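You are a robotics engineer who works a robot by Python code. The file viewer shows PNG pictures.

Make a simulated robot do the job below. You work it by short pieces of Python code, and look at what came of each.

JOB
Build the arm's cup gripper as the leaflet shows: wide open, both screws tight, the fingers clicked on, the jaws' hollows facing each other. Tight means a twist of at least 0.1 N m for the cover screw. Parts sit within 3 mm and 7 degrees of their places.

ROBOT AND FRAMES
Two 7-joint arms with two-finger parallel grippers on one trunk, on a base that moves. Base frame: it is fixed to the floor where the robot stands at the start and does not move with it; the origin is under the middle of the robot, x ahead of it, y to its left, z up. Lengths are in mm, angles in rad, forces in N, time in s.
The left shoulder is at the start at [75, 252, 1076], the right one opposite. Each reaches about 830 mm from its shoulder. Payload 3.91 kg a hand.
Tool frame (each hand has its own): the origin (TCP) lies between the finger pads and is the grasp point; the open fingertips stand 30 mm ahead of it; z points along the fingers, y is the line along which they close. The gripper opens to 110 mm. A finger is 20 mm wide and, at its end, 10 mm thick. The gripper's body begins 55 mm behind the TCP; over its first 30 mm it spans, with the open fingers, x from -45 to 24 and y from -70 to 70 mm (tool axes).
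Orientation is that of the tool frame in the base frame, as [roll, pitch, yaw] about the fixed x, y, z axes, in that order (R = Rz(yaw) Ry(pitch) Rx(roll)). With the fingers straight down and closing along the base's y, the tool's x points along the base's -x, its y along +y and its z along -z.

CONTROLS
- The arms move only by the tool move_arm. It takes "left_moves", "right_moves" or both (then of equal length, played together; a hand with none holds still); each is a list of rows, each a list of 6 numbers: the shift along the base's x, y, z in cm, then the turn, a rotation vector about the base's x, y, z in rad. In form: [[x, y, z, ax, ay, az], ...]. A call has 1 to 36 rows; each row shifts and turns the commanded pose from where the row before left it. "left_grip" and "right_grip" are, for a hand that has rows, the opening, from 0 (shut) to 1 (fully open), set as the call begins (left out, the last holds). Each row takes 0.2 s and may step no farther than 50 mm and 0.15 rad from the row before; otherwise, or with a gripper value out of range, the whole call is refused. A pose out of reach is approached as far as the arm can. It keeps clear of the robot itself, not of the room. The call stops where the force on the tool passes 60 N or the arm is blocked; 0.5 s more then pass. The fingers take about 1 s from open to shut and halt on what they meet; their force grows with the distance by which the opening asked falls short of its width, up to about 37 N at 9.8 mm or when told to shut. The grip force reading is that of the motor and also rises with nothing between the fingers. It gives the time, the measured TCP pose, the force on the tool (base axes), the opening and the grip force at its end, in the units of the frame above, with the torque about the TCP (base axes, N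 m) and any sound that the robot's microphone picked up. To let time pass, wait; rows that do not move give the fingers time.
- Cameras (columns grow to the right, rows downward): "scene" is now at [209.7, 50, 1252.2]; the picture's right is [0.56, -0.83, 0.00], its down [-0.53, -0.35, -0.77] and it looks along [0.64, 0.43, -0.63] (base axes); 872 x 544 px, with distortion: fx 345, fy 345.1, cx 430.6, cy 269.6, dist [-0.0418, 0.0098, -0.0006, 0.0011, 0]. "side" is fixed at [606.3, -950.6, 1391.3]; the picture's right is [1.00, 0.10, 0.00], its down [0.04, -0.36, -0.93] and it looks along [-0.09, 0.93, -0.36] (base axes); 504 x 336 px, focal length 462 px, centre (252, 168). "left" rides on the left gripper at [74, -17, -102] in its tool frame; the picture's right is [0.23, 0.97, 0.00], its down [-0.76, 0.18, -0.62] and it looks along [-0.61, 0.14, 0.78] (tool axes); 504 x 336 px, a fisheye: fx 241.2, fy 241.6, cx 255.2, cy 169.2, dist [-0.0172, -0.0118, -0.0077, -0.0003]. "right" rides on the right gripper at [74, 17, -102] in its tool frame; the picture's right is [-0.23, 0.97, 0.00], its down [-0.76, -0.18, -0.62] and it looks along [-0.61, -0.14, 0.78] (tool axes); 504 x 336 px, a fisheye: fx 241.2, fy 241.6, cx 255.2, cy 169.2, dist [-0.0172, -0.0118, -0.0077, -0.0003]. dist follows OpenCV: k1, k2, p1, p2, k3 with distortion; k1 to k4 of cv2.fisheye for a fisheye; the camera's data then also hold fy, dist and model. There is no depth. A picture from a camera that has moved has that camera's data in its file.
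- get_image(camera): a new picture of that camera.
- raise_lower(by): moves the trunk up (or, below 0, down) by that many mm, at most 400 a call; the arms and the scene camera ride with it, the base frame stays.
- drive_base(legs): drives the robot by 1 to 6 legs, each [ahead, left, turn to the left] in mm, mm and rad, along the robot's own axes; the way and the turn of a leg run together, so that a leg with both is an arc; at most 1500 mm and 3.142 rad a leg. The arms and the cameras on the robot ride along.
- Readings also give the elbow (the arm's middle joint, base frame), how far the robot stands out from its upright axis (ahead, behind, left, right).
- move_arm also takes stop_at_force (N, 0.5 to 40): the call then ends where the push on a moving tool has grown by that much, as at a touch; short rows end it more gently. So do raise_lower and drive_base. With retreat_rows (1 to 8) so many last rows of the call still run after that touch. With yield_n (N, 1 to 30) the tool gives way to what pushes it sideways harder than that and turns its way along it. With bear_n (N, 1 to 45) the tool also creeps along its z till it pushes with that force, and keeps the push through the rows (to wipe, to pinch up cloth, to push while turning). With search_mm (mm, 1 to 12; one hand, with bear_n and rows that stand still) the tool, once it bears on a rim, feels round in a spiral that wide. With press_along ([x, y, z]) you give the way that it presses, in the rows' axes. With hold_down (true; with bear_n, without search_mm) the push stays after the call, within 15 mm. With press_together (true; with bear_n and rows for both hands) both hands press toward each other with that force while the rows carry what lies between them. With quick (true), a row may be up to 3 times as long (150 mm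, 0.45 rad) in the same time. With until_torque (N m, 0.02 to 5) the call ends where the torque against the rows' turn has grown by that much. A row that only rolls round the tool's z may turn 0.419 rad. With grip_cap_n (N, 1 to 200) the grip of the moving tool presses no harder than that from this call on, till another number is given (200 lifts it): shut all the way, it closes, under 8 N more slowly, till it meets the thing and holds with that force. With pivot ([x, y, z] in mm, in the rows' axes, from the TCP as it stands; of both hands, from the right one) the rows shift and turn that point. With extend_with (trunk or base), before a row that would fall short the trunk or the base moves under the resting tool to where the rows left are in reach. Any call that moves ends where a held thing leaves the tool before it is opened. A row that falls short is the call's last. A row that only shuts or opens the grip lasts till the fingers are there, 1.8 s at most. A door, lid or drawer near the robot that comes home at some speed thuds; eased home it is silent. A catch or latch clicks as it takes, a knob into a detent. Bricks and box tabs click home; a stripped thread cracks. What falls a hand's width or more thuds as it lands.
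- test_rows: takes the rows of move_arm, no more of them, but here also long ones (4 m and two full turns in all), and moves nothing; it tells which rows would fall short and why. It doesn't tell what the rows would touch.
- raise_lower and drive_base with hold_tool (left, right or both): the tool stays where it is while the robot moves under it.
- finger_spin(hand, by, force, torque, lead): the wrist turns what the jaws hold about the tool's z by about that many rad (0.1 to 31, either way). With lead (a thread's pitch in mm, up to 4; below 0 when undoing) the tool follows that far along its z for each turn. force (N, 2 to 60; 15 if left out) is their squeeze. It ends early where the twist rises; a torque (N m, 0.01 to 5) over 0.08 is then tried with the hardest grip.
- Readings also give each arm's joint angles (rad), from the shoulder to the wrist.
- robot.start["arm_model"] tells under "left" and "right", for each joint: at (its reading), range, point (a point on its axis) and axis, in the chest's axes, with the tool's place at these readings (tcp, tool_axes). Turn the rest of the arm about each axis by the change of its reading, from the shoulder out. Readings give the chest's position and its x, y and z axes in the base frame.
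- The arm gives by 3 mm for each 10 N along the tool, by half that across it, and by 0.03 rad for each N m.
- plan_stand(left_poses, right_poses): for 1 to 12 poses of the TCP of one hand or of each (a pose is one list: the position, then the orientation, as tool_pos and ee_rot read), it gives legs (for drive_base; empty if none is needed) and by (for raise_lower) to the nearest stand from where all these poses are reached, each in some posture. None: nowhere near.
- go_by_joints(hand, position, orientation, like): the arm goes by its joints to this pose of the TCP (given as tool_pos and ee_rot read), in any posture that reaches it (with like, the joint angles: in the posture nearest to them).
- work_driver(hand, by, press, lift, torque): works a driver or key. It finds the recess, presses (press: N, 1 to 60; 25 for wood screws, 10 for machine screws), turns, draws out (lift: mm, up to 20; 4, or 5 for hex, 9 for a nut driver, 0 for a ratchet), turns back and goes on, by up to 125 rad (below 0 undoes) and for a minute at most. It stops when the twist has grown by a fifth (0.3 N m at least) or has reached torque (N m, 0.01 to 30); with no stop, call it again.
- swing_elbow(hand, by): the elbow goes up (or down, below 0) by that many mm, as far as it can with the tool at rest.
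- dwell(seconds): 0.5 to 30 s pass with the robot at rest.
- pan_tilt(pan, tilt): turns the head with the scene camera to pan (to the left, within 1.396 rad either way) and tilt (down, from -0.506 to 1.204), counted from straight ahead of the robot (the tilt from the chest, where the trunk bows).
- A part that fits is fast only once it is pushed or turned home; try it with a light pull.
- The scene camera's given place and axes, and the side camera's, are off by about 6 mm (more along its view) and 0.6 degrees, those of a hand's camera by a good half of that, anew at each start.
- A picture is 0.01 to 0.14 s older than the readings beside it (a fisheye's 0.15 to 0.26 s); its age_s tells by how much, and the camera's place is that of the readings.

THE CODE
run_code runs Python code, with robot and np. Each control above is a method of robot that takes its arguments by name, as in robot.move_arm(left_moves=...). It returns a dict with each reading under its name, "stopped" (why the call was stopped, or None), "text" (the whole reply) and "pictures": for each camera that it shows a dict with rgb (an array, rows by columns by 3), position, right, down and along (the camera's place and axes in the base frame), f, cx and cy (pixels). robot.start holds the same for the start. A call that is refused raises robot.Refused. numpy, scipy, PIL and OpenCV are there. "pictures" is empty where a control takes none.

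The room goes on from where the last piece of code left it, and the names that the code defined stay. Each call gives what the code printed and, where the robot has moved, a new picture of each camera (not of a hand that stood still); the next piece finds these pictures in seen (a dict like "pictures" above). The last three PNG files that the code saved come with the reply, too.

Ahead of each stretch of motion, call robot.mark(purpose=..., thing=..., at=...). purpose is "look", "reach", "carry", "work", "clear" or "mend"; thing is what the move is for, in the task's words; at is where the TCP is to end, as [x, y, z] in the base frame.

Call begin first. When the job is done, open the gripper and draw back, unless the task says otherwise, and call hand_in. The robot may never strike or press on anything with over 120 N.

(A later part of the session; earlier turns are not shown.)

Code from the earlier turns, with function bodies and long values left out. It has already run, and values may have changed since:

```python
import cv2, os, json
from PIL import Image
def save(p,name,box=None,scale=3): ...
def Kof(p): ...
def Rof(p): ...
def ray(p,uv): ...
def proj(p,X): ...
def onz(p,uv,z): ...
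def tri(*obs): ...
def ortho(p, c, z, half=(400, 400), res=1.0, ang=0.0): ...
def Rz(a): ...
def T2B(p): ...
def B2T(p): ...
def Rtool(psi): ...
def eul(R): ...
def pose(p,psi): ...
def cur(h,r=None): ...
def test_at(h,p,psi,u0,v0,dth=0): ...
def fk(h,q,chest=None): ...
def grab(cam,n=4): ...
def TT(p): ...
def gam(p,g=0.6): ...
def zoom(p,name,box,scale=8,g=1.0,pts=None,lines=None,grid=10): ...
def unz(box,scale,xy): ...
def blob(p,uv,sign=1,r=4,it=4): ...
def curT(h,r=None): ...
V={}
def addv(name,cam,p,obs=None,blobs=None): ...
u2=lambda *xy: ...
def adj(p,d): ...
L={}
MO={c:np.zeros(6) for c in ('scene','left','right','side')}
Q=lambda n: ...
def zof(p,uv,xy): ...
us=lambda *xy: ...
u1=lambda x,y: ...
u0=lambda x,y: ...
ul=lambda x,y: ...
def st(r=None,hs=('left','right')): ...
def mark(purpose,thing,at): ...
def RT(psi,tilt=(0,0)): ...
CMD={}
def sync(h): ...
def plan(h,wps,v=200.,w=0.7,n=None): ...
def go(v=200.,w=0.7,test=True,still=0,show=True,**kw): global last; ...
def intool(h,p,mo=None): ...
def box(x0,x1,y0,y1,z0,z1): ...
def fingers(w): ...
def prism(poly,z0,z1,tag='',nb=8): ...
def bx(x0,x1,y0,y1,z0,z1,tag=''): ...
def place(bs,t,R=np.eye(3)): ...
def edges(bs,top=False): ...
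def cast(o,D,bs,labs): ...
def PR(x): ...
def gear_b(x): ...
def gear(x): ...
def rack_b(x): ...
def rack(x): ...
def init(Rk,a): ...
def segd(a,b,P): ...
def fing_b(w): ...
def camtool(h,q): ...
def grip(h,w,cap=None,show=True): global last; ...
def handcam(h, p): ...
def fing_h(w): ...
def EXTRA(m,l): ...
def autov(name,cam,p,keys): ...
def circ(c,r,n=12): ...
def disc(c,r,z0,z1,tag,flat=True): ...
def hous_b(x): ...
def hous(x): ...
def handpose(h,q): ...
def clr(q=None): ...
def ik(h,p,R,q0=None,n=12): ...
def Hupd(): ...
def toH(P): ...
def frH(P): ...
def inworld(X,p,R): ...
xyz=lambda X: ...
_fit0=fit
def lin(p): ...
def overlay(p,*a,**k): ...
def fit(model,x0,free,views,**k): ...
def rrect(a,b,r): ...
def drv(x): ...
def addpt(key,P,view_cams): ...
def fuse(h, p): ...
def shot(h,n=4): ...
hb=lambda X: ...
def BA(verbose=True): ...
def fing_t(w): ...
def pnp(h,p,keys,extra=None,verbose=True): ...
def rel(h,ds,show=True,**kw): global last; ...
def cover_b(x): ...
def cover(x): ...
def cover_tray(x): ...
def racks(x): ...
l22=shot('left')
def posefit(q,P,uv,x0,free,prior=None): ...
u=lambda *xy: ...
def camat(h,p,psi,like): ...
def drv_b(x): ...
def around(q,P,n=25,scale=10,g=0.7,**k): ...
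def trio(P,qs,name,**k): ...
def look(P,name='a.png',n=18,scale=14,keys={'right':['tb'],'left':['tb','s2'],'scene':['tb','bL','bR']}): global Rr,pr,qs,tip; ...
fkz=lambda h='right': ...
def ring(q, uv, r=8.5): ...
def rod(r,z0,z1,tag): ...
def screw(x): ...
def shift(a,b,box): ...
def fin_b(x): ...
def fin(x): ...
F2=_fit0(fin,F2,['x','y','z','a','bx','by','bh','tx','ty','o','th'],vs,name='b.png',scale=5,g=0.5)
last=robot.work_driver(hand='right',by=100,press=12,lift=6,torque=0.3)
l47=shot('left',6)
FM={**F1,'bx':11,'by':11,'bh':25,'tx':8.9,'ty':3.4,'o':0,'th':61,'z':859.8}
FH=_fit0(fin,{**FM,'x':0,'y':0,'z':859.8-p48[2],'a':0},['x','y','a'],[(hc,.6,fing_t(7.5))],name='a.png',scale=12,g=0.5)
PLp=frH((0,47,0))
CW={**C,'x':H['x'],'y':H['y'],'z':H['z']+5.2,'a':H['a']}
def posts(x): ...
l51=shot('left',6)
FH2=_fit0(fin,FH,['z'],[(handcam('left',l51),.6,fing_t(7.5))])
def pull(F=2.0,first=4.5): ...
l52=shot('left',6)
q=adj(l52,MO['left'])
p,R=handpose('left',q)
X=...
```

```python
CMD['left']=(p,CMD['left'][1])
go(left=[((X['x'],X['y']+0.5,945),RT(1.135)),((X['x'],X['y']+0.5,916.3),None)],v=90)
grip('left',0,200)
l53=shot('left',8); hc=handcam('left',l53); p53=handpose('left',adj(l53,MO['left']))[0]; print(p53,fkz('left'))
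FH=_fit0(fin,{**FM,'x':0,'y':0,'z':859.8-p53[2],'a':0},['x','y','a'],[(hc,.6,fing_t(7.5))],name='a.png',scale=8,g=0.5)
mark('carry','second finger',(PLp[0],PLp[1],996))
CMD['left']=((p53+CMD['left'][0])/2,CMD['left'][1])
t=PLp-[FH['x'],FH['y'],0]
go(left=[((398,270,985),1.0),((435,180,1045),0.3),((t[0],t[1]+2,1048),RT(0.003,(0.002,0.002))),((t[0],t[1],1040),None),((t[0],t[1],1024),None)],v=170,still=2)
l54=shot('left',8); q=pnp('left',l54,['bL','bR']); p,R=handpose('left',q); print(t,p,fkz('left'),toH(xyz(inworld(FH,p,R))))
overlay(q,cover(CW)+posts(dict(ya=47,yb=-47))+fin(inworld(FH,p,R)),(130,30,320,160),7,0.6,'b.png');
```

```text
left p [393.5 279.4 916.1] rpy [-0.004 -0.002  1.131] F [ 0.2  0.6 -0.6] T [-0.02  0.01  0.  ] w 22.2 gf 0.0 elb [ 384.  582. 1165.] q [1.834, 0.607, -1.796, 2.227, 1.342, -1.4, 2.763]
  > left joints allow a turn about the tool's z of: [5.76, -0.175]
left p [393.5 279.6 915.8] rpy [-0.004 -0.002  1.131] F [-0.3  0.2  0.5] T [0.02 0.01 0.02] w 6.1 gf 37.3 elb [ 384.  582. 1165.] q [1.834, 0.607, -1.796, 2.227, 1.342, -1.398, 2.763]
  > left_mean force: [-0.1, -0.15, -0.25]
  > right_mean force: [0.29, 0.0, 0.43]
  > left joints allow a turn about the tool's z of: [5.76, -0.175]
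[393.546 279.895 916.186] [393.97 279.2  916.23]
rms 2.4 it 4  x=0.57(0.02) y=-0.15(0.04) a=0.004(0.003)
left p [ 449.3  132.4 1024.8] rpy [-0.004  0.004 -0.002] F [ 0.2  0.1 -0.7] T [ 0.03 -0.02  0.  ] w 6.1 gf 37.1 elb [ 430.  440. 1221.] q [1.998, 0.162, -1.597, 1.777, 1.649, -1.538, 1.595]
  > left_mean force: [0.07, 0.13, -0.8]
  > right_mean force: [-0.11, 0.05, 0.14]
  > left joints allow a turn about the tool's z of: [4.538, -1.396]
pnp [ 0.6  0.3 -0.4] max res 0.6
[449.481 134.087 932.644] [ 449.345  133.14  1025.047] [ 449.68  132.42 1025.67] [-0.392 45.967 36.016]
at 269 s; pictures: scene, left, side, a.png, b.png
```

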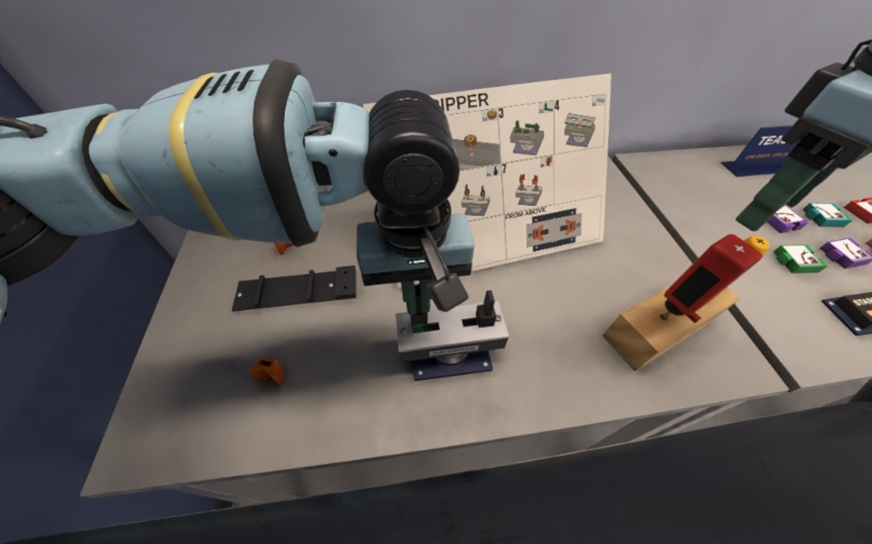

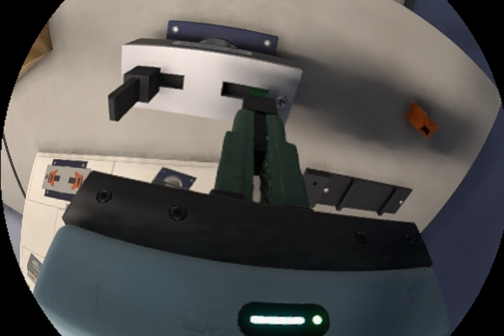

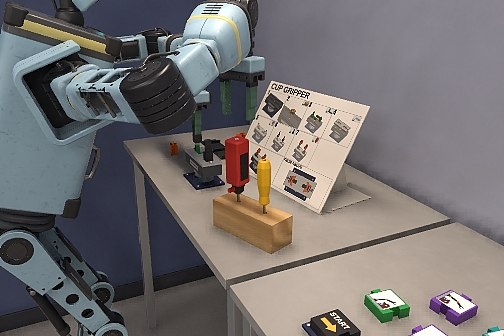

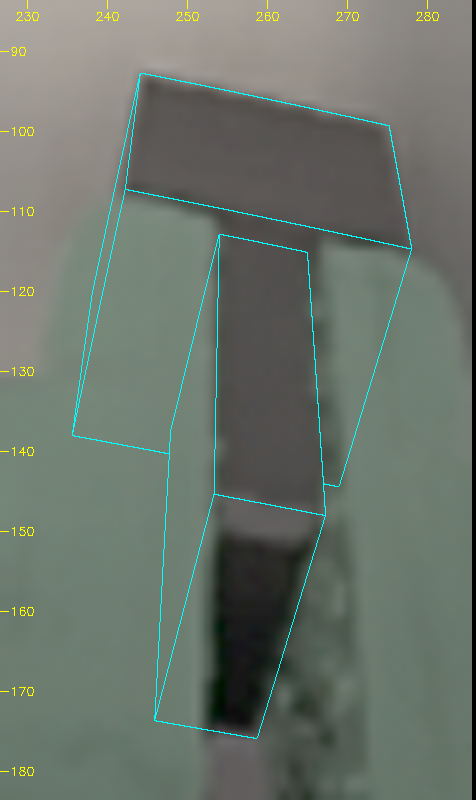

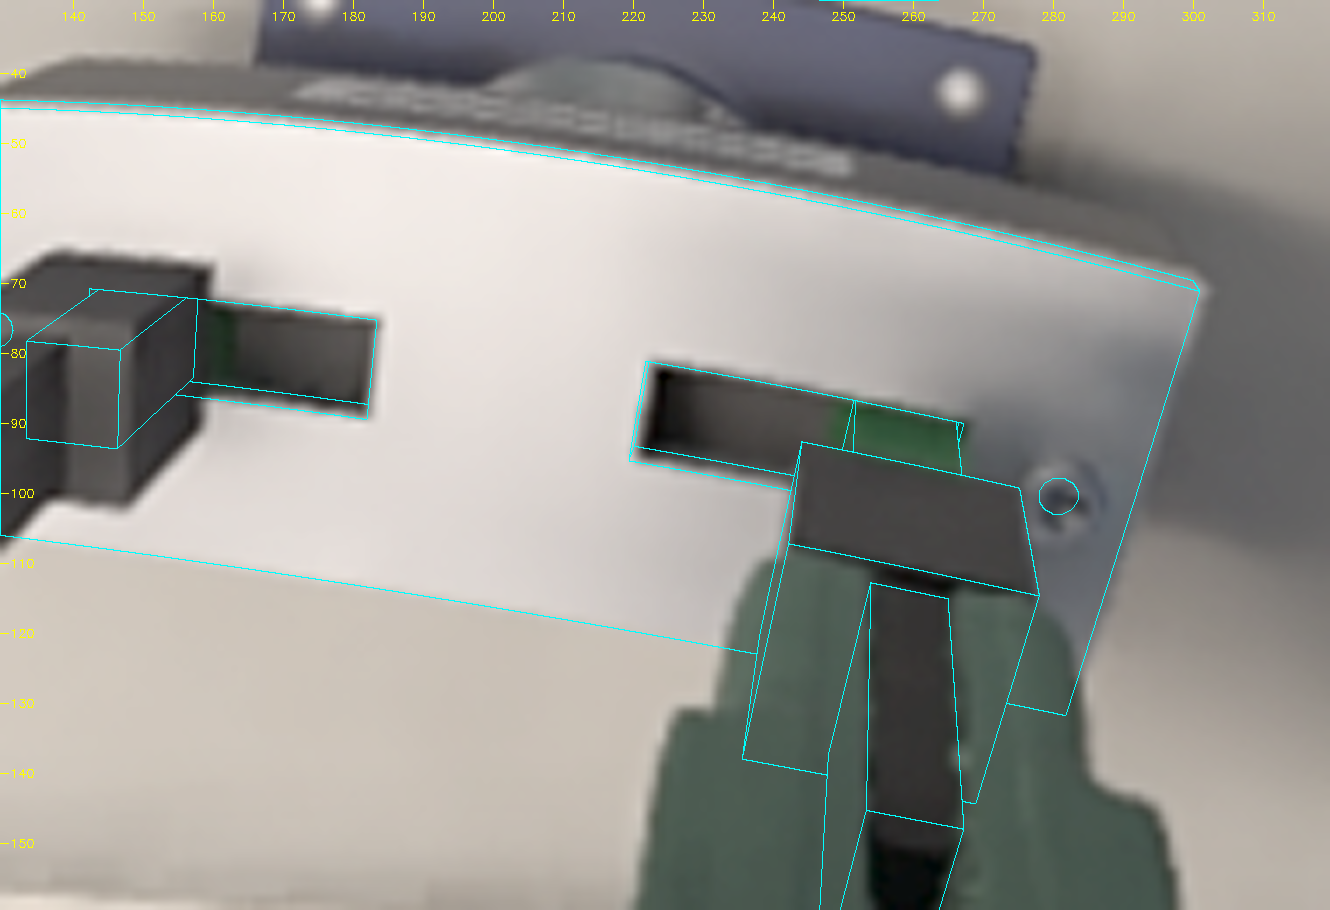

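```python
CMD['left']=(p,CMD['left'][1])
go(left=[((p[0]+0.1,p[1]+0.9,1017),RT(0.006,(0.003,0.001))),((p[0]+0.1,p[1]+0.9,993),None)],v=20,stop_at_force=7)
l55=shot('left',8); q=pnp('left',l55,['bL','bR']); p,R=handpose('left',q); e=toH(xyz(inworld(FH,p,R))); print(p,fkz('left'),e)
if e[2]<12:
    mark('work','second finger',(p[0],p[1],996))
    rel('left',[(0,0,0)]*5,bear_n=16); print(fkz('left'))
    print(pull(first=8.3))
zoom(shot('side',8),'a.png',(175,125,230,175),16,0.7);
```

```text
STOPPED: stopped in row 10 (left hand): the force on the tool changed by as much as was asked; the commanded pose now lies on the row's line, as far along as the tool got
left p [448.1 134.2 997.1] rpy [-0.003  0.002  0.001] F [ 0.9 -0.5  0. ] T [-0.01 -0.03  0.  ] w 6.1 gf 36.9 elb [ 433.  440. 1208.] q [1.951, 0.166, -1.632, 1.784, 1.593, -1.506, 1.6]
  > left joints allow a turn about the tool's z of: [4.538, -1.396]
  > heard: snap
  > stopped in row 10 (left hand): the force on the tool changed by as much as was asked; the commanded pose now lies on the row's line, as far along as the tool got
pnp [0.1 0.7 0. ] max res 0.3
[448.773 134.481 997.127] [449.61 134.35 997.31] [-0.825 47.201  8.096]
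left p [448.2 134.2 996.8] rpy [-0.003  0.002  0.001] F [ 0.9  1.9 16.6] T [ 0.05  0.06 -0.02] w 6.1 gf 36.5 elb [ 430.  443. 1204.] q [1.948, 0.166, -1.632, 1.78, 1.592, -1.506, 1.597]
  > left_mean force: [-0.51, 1.04, 14.05]
  > right_mean force: [0.07, -0.17, -0.29]
  > left joints allow a turn about the tool's z of: [4.538, -1.396]
[449.15 134.92 995.81]
Fz -1.31 -2.7 z 997.5 997.89 []
True
at 274 s; pictures: scene, left, side, a.png
```

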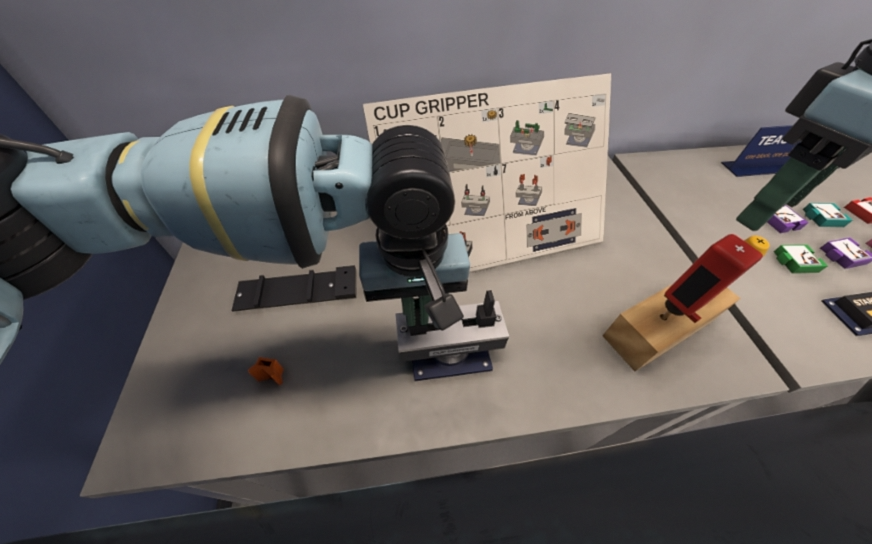

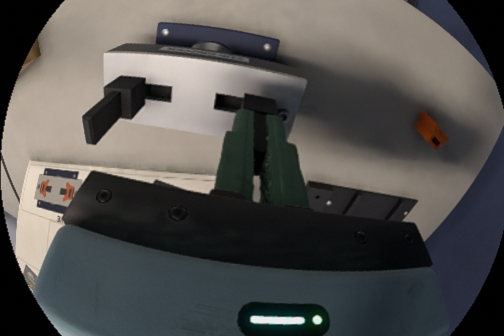

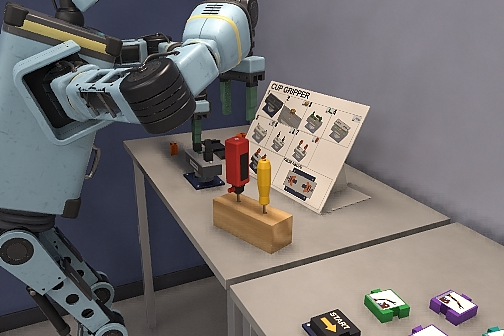

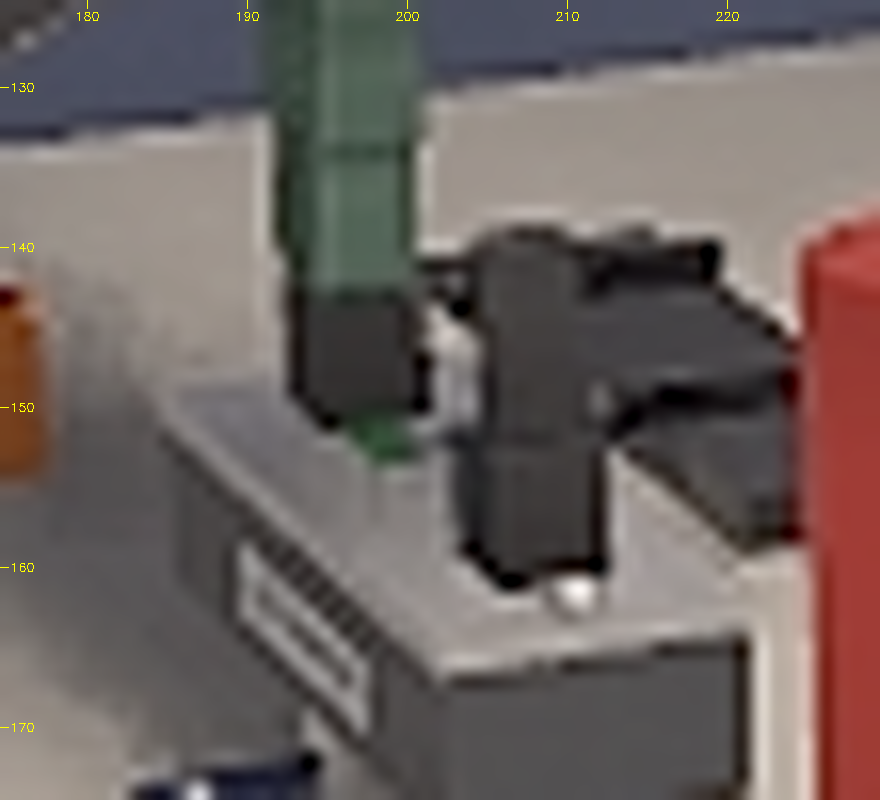

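```python
import inspect
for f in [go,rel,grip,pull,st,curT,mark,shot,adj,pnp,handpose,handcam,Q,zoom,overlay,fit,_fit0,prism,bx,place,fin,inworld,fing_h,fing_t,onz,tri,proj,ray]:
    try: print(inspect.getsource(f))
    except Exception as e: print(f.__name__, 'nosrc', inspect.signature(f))
print(CMD['left'], FM)
```

```text
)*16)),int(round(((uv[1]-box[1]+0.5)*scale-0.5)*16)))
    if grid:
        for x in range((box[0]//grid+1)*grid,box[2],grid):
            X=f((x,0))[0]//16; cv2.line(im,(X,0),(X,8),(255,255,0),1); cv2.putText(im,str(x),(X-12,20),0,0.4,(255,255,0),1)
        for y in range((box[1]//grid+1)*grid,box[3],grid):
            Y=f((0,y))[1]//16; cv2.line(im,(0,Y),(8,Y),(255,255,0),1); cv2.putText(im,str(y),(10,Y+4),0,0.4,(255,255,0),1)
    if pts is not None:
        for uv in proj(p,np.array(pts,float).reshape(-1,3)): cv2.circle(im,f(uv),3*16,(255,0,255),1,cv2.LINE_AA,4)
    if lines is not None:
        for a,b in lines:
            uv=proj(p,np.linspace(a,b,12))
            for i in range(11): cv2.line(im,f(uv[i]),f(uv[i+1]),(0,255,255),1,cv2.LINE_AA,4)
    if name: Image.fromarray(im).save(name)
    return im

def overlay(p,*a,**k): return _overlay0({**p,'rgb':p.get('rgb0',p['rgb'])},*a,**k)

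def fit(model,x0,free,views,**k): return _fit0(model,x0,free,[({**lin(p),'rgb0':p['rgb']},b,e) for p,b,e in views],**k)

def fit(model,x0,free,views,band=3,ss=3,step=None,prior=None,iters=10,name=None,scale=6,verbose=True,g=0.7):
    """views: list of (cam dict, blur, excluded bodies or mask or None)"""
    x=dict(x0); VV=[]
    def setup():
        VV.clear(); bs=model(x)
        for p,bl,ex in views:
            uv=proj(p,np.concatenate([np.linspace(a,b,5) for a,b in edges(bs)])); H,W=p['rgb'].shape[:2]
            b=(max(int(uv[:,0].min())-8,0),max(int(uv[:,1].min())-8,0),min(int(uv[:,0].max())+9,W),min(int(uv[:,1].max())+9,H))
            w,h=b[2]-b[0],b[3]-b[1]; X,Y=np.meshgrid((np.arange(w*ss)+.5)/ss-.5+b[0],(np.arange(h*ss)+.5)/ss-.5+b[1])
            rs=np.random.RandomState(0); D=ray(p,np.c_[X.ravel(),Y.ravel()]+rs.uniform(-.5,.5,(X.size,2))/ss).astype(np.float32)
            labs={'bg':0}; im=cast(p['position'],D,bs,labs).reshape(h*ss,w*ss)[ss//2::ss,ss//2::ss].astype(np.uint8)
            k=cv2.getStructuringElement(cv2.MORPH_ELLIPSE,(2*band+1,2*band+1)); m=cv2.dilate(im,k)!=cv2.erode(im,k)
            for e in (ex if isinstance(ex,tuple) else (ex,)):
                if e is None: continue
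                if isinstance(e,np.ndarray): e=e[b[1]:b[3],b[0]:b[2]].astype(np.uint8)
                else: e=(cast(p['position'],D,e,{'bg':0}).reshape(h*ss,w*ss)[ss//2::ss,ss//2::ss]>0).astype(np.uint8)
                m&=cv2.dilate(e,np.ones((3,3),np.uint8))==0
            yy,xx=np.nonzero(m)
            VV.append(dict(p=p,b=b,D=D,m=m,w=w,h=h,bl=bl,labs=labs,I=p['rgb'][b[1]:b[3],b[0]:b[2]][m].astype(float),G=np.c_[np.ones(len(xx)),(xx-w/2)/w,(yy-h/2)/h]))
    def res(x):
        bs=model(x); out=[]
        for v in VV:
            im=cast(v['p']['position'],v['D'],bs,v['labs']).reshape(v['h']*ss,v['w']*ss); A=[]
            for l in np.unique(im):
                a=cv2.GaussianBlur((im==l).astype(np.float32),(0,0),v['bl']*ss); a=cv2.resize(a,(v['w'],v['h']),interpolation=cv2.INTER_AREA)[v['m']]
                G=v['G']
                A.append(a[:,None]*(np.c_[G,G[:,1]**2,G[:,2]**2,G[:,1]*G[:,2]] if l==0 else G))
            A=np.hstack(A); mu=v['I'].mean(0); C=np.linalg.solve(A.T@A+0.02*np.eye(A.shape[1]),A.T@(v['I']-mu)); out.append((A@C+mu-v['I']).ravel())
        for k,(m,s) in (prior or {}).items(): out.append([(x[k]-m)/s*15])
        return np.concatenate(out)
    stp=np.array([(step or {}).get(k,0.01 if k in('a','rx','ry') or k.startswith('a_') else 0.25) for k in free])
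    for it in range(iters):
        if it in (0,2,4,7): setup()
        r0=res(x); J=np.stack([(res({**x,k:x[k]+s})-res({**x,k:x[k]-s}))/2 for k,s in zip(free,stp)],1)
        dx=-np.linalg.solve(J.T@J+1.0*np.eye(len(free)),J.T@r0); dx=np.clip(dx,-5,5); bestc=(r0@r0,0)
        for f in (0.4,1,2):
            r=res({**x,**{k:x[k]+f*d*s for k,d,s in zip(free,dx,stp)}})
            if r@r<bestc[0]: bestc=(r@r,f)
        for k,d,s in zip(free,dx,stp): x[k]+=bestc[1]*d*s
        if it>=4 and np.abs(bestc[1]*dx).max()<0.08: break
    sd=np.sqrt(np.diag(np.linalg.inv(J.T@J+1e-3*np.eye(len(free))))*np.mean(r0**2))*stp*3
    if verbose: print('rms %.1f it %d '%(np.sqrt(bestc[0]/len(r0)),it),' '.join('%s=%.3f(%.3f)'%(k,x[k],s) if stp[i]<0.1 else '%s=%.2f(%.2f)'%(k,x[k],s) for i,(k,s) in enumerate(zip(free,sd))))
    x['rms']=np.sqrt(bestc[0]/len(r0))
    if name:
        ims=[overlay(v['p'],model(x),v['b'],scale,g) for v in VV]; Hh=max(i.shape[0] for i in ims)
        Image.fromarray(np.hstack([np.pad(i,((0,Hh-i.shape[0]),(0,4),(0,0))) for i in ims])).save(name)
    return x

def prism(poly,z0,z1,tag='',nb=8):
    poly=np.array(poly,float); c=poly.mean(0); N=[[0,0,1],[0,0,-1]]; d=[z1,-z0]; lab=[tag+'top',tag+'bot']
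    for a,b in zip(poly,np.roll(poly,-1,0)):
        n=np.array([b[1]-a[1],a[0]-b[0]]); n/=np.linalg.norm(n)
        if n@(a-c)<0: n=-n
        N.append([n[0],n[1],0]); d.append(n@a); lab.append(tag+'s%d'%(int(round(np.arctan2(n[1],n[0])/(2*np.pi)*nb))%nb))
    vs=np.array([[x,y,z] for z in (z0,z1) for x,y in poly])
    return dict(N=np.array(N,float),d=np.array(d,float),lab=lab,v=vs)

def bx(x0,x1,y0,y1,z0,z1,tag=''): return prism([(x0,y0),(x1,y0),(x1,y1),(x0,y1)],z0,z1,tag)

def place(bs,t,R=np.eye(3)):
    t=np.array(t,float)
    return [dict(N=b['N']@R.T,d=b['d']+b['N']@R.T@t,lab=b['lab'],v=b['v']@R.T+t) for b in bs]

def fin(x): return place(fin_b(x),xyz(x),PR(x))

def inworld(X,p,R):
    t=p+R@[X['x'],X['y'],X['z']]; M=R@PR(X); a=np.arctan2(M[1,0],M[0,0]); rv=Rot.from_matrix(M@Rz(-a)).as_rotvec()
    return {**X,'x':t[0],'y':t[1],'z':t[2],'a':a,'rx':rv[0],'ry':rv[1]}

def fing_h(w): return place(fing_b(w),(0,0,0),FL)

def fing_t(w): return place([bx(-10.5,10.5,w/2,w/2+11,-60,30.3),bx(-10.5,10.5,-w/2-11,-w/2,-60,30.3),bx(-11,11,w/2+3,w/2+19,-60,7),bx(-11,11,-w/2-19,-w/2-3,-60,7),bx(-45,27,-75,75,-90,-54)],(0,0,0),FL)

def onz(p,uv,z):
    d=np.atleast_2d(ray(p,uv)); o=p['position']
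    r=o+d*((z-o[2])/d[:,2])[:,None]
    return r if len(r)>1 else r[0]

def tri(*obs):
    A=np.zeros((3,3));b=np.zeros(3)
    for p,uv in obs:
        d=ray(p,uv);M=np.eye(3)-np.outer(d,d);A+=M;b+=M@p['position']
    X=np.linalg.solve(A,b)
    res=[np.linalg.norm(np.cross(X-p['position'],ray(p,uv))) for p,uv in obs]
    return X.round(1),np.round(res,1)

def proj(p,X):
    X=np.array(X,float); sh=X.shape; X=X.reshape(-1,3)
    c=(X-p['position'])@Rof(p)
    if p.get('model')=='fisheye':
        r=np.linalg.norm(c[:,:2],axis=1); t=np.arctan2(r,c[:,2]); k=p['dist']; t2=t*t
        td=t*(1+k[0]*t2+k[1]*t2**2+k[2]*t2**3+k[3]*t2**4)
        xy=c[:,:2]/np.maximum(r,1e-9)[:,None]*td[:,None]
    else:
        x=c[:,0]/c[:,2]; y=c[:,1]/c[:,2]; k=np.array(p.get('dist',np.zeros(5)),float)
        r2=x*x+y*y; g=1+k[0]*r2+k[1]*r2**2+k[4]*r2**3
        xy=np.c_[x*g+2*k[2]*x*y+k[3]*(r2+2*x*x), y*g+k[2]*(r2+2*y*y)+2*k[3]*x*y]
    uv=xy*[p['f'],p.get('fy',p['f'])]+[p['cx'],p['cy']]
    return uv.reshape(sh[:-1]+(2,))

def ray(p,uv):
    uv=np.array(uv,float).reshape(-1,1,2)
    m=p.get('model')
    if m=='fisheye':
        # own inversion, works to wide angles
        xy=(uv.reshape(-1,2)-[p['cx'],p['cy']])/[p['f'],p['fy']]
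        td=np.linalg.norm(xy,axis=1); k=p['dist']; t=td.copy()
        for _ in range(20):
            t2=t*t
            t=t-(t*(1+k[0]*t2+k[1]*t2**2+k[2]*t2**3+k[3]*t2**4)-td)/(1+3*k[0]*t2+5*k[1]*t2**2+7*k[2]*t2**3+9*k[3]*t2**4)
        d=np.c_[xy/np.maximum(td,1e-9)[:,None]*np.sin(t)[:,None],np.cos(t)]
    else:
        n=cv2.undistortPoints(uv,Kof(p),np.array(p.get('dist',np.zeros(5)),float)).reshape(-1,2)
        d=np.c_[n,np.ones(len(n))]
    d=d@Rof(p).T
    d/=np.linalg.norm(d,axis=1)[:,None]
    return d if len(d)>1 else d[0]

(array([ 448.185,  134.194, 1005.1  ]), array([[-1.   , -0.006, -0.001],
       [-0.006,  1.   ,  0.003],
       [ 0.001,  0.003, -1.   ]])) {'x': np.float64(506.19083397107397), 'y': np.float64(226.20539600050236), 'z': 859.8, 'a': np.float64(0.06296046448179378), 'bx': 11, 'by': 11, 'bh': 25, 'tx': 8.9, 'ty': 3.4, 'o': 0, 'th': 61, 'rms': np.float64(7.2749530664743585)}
at 274 s; pictures: none, as the robot has not moved
```

```python
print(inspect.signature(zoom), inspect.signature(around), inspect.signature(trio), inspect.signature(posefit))
print(L)
J1=np.array([445.2,359.3,877]);J2=np.array([712.3,377.9,877])
def crop(q,P,r=40,out=400,g=0.8):
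    uv=proj(q,P); d=np.linalg.norm(P-q['position']); n=int(max(8,r/d*q['f']))
    Hh,W=q['rgb'].shape[:2]
    if not(0<uv[0]<W and 0<uv[1]<Hh): return None
    im=np.pad(np.clip(q['rgb'],0,255),((100,100),(100,100),(0,0)))
    x,y=int(uv[0])+100,int(uv[1])+100
    n=min(n,99)
    c=im[y-n:y+n,x-n:x+n].astype(np.float32)
    c=cv2.resize(c,(out,out),interpolation=cv2.INTER_CUBIC)
    return (np.clip(c/255,0,1)**g*255).astype(np.uint8)
for nm,P in (('j1',J1),('j2',J2)):
    ims=[]
    for k in ['s1','l1','l21','l26','s6','l22']:
        c=crop(Q(k),P)
        print(nm,k,Q(k)['position'].round(0),c is not None)
        if c is None: c=np.zeros((400,400,3),np.uint8)
        c=c.copy();cv2.putText(c,k,(5,20),0,0.7,(255,255,0),2); ims.append(c)
    Image.fromarray(np.vstack([np.hstack(ims[:3]),np.hstack(ims[3:])])).save(nm+'.png')
Image.fromarray(seen['scene']['rgb']).save('sc.png')
```

```text
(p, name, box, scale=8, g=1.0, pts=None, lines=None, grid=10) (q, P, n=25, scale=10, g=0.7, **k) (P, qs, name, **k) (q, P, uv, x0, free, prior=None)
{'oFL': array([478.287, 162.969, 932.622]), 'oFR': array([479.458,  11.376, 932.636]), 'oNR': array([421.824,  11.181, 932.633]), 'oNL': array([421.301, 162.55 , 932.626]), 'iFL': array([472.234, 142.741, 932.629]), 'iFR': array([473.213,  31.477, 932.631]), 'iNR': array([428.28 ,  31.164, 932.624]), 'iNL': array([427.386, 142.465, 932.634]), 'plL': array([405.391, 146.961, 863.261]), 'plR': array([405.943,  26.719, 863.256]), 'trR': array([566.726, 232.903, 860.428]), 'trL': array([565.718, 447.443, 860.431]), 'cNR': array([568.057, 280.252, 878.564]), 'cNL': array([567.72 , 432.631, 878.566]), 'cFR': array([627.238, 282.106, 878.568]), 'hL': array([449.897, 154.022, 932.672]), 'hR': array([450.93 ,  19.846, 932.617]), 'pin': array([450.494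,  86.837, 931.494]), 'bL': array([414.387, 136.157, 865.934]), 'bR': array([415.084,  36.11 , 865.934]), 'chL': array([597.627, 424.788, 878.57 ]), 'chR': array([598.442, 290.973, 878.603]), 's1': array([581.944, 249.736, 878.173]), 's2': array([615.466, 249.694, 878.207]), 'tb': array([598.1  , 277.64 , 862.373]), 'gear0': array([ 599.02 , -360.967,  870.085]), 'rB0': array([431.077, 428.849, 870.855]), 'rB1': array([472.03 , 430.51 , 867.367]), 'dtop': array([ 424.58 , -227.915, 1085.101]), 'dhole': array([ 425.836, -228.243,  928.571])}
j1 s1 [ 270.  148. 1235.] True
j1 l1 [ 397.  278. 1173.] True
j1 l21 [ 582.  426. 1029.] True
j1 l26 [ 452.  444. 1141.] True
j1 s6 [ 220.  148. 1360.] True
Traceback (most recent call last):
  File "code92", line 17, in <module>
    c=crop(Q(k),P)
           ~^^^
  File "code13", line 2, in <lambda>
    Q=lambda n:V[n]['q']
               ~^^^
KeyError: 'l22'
at 274 s; pictures: none, as the robot has not moved
```

```python
print(list(V.keys()))
for k in V:
    q=Q(k); 
    vis=[crop(q,P) is not None and (P-q['position'])@q['along']>0 for P in (J1,J2)]
    print(k,q['position'].round(0),vis)
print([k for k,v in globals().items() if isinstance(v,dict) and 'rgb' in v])
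```

```text
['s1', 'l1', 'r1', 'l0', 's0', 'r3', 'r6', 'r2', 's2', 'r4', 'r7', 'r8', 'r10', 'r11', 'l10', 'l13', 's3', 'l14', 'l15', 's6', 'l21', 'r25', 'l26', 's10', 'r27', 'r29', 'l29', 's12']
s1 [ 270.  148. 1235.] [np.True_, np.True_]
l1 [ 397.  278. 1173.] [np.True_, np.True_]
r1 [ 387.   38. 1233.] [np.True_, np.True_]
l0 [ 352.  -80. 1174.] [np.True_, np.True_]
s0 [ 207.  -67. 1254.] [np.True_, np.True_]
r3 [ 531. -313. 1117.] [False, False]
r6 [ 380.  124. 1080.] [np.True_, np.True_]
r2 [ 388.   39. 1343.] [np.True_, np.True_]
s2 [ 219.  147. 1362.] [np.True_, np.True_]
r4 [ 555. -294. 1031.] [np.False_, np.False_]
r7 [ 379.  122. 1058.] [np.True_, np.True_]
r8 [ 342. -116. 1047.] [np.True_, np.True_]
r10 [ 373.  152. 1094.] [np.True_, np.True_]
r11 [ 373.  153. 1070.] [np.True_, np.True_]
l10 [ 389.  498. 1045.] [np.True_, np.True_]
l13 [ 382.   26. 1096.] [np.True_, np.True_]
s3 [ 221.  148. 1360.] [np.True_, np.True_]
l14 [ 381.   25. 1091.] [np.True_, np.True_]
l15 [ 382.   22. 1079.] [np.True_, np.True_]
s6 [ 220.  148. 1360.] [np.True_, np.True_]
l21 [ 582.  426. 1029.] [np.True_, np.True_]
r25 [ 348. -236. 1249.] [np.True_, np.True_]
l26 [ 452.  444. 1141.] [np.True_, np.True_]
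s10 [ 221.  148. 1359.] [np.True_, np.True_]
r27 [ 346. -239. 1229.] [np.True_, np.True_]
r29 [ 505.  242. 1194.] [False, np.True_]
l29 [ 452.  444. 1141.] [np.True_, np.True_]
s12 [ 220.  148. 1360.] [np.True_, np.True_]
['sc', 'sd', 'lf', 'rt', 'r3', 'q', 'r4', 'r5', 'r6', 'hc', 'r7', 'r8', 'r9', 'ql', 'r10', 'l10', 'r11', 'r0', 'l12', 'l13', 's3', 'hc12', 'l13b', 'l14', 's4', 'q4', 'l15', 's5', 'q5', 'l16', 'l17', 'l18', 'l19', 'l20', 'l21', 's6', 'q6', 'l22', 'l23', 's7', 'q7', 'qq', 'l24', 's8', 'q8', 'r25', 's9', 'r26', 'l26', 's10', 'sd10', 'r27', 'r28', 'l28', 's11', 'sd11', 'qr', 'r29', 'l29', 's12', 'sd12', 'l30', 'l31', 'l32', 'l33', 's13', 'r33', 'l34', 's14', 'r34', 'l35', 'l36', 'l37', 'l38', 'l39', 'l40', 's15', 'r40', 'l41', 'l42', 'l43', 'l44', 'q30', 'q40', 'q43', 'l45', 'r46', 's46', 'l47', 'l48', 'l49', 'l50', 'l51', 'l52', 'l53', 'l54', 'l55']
at 274 s; pictures: none, as the robot has not moved
```

```python
s20=shot('scene',6); l56=shot('left',6); sd20=shot('side',6) if True else None
ALL={k:v for k,v in globals().items() if isinstance(v,dict) and 'rgb' in v and k[0] in 'lrs' and k[1:2].isdigit()}
def vis(q,P):
    uv=proj(q,P); Hh,W=q['rgb'].shape[:2]
    d=P-q['position']
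    return 5<uv[0]<W-5 and 5<uv[1]<Hh-5 and d@q['along']/np.linalg.norm(d)>0.3
for nm,P in (('j1',J1),('j2',J2)):
    c=sorted([(np.linalg.norm(P-q['position'])/q['f'],k) for k,q in ALL.items() if vis(q,P)])
    print(nm,[(k,round(d,2),ALL[k]['position'].round(0).tolist()) for d,k in c[:16]])
    ims=[]
    for d,k in c[:12]:
        cc=crop(ALL[k],P,out=320).copy(); cv2.putText(cc,k,(5,20),0,0.7,(255,255,0),2); ims.append(cc)
    Image.fromarray(np.vstack([np.hstack(ims[i:i+4]) for i in (0,4,8)])).save(nm+'.png')
Image.fromarray(np.clip(s20['rgb'],0,255).astype(np.uint8)).save('sc.png')
```

```text
j1 [('l22', np.float64(0.83), [581.0, 432.0, 1005.0]), ('l12', np.float64(0.84), [386.0, 503.0, 1008.0]), ('l48', np.float64(0.87), [433.0, 202.0, 1017.0]), ('l21', np.float64(0.9), [581.0, 431.0, 1031.0]), ('l53', np.float64(0.91), [377.0, 206.0, 1018.0]), ('l10', np.float64(0.95), [386.0, 503.0, 1047.0]), ('l47', np.float64(1.0), [431.0, 206.0, 1064.0]), ('l52', np.float64(1.03), [379.0, 208.0, 1062.0]), ('l28', np.float64(1.16), [447.0, 445.0, 1142.0]), ('l26', np.float64(1.16), [447.0, 445.0, 1143.0]), ('l29', np.float64(1.16), [447.0, 445.0, 1143.0]), ('r11', np.float64(1.21), [375.0, 151.0, 1068.0]), ('r7', np.float64(1.27), [381.0, 120.0, 1056.0]), ('r10', np.float64(1.28), [377.0, 150.0, 1093.0]), ('r6', np.float64(1.32), [382.0, 120.0, 1078.0]), ('l55', np.float64(1.39), [375.0, 117.0, 1099.0])]
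j2 [('l41', np.float64(0.75), [599.0, 327.0, 1008.0]), ('l22', np.float64(0.79), [581.0, 432.0, 1005.0]), ('l42', np.float64(0.81), [599.0, 326.0, 1027.0]), ('l40', np.float64(0.81), [596.0, 326.0, 1026.0]), ('l32', np.float64(0.85), [564.0, 321.0, 1008.0]), ('l31', np.float64(0.85), [563.0, 321.0, 1008.0]), ('l21', np.float64(0.87), [581.0, 431.0, 1031.0]), ('l33', np.float64(0.91), [564.0, 321.0, 1028.0]), ('l30', np.float64(0.91), [563.0, 321.0, 1027.0]), ('l48', np.float64(1.49), [433.0, 202.0, 1017.0]), ('l12', np.float64(1.54), [386.0, 503.0, 1008.0]), ('l47', np.float64(1.57), [431.0, 206.0, 1064.0]), ('l43', np.float64(1.58), [432.0, 231.0, 1090.0]), ('l28', np.float64(1.58), [447.0, 445.0, 1142.0]), ('l26', np.float64(1.58), [447.0, 445.0, 1143.0]), ('l29', np.float64(1.58), [447.0, 445.0, 1143.0])]
at 274 s; pictures: j1.png, j2.png, sc.png
```

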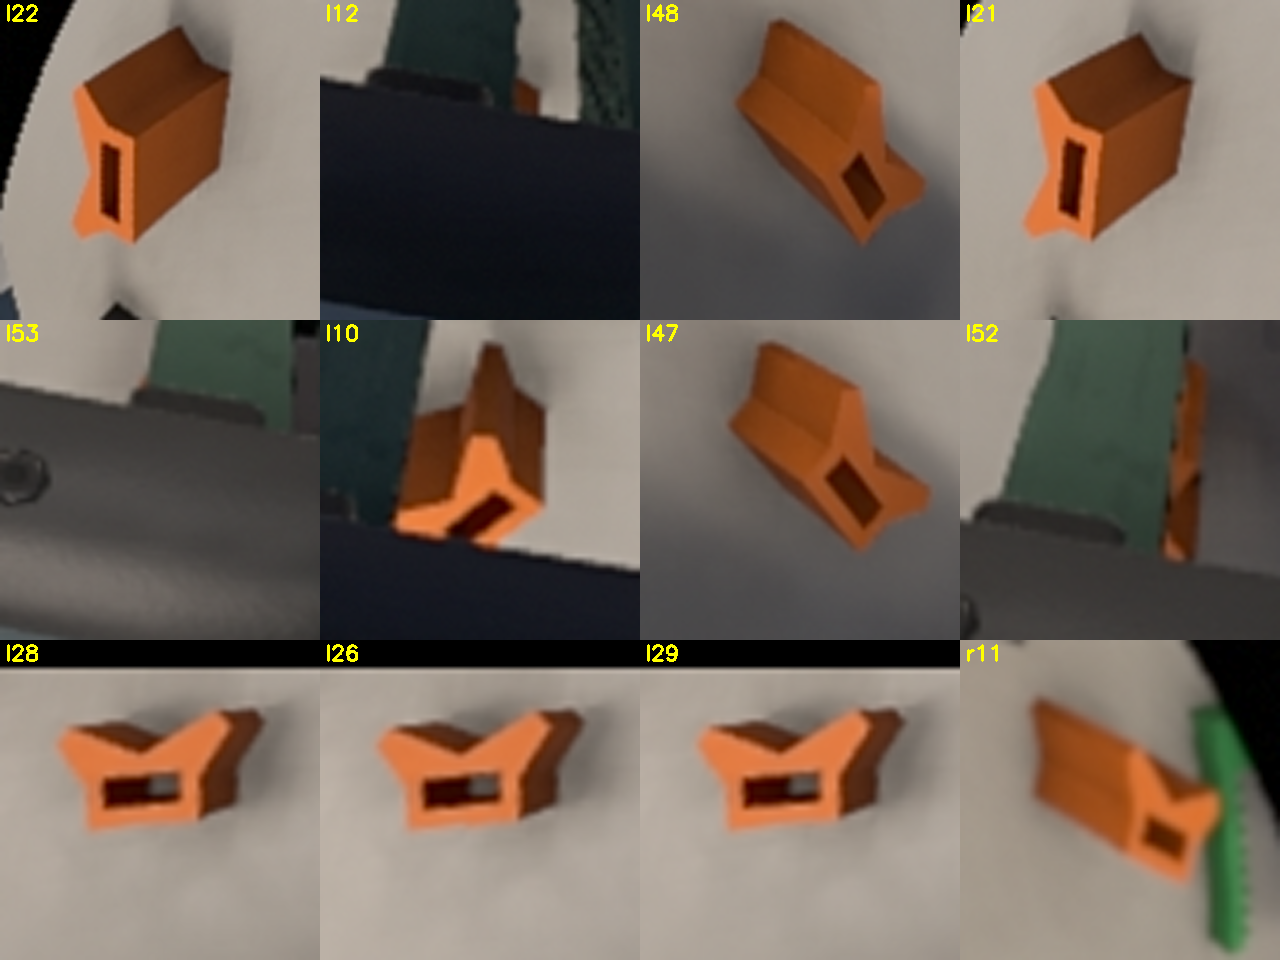

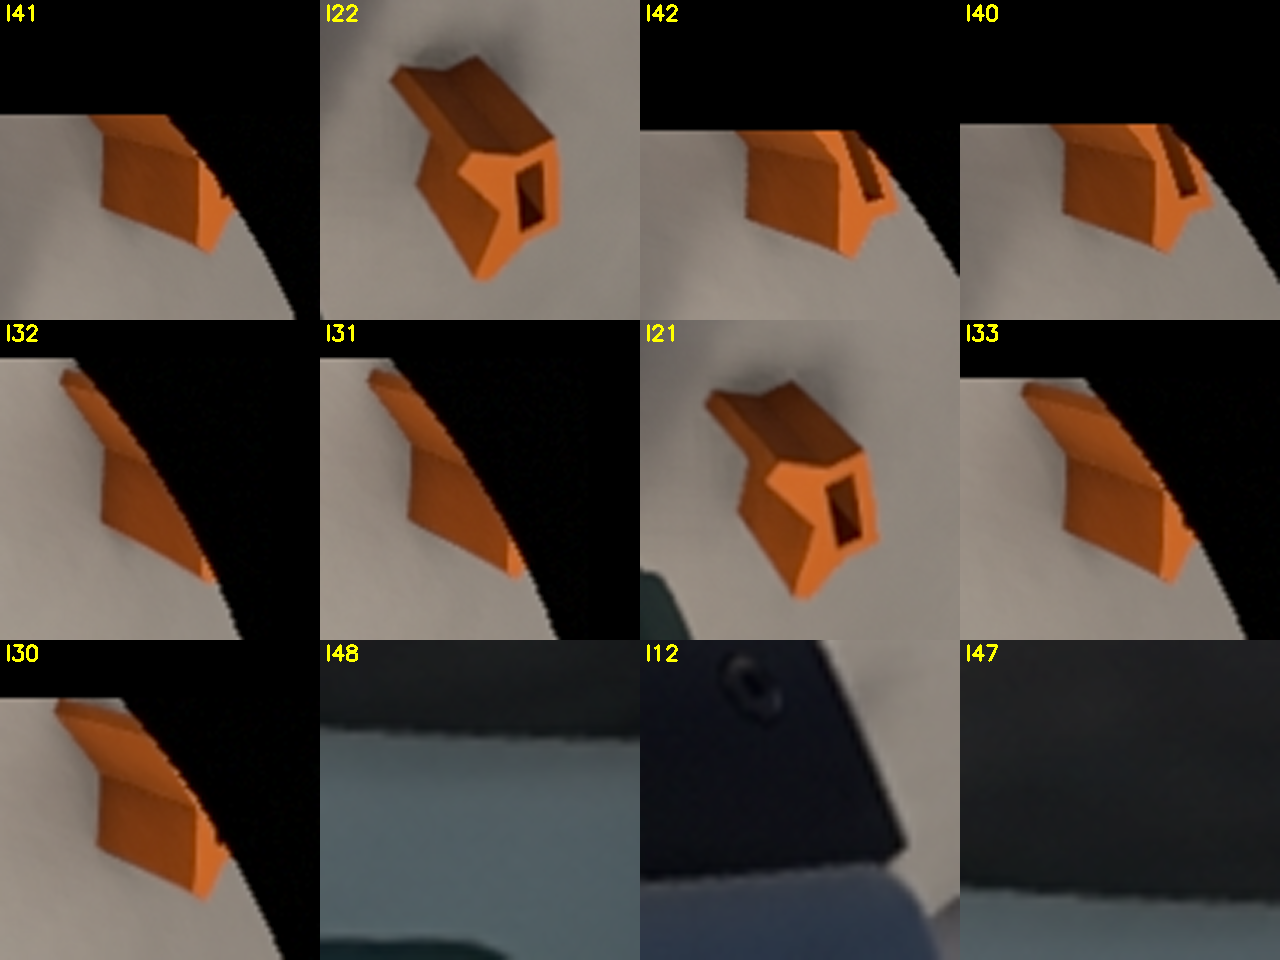

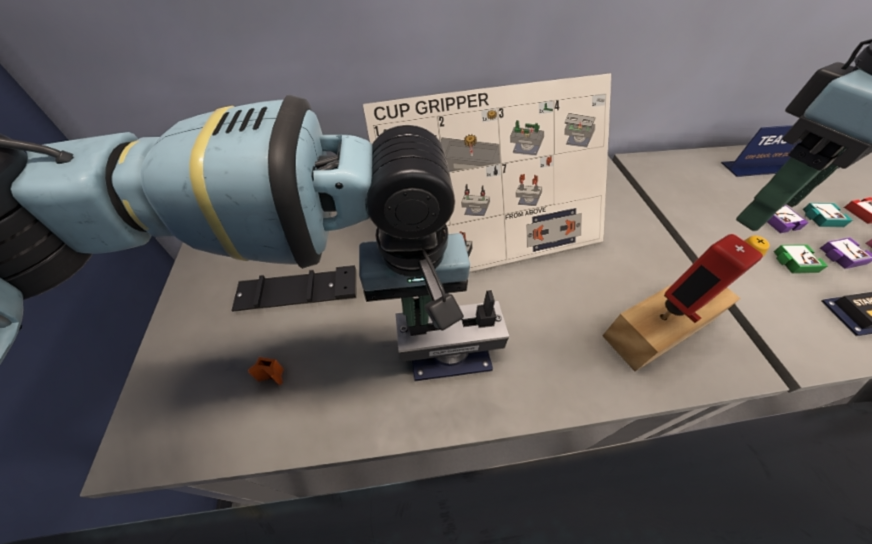

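```python
def rect(q,c,z,r=32,s=8,g=0.8):
    n=2*r*s; a=(np.arange(n)+.5)/s-r
    # image: up = +u, left = +v
    Vv,U=np.meshgrid(c[1]-a,c[0]-a); P=np.stack([U,Vv,np.full_like(U,z)],-1); uv=proj(q,P).astype(np.float32)
    im=cv2.remap(q['rgb'].astype(np.float32),uv[...,0],uv[...,1],cv2.INTER_CUBIC)
    im=(np.clip(im/255,0,1)**g*255).astype(np.uint8).copy()
    for k in range(-30,31,10):
        X=int((k+r)*s); 
        for j in range(-30,31,10): cv2.drawMarker(im,(X,int((j+r)*s)),(0,255,255),0,7,1)
    return im
A=lambda p,h='left':adj(p,MO[h])
ims1=[rect(q,J1,893.5,s=6) for q in (Q('l26'),Q('l21'),A(l47))]
ims2=[rect(q,J2,893.5,s=6) for q in (Q('l26'),Q('l21'),A(l22))]
Image.fromarray(np.vstack([np.hstack(ims1),np.hstack(ims2)])).save('a.png')
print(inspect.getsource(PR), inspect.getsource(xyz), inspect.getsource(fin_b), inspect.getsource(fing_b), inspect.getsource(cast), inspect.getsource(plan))
```

```text
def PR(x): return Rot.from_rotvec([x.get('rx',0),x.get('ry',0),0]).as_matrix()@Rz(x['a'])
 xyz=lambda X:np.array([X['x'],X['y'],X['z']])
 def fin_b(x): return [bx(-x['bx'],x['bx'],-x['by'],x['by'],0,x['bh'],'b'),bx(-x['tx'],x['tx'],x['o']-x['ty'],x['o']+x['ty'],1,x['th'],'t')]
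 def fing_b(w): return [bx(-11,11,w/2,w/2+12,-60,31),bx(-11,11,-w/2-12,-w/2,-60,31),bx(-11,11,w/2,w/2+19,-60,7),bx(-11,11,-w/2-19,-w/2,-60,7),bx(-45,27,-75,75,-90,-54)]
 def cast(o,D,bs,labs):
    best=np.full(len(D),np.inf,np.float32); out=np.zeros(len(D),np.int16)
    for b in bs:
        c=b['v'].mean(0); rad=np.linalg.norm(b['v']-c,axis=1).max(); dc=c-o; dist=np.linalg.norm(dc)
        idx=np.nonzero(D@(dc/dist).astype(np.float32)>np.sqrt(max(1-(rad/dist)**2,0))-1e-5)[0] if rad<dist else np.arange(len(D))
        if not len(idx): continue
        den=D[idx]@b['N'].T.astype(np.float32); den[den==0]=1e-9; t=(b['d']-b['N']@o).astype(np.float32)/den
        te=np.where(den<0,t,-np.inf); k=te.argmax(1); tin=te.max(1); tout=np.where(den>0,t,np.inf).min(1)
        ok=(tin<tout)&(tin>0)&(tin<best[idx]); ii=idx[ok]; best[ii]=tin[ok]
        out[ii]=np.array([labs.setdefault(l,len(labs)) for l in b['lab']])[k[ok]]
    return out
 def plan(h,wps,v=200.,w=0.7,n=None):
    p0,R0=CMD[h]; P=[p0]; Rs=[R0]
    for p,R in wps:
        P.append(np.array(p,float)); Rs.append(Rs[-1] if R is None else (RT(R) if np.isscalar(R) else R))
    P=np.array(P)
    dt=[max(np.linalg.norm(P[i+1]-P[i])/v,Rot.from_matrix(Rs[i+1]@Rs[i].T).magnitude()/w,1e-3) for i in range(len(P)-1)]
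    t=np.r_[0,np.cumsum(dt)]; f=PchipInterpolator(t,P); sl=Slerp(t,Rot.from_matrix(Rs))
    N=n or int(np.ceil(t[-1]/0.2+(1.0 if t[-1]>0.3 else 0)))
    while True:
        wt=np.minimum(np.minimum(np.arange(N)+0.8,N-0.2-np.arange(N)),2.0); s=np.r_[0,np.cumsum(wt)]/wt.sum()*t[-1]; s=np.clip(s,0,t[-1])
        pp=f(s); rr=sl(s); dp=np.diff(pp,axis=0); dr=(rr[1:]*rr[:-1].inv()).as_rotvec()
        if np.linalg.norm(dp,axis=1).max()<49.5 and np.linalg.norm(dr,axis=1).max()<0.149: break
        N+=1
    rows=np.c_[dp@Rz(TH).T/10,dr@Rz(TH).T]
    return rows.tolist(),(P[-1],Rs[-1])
at 274 s; pictures: a.png
```

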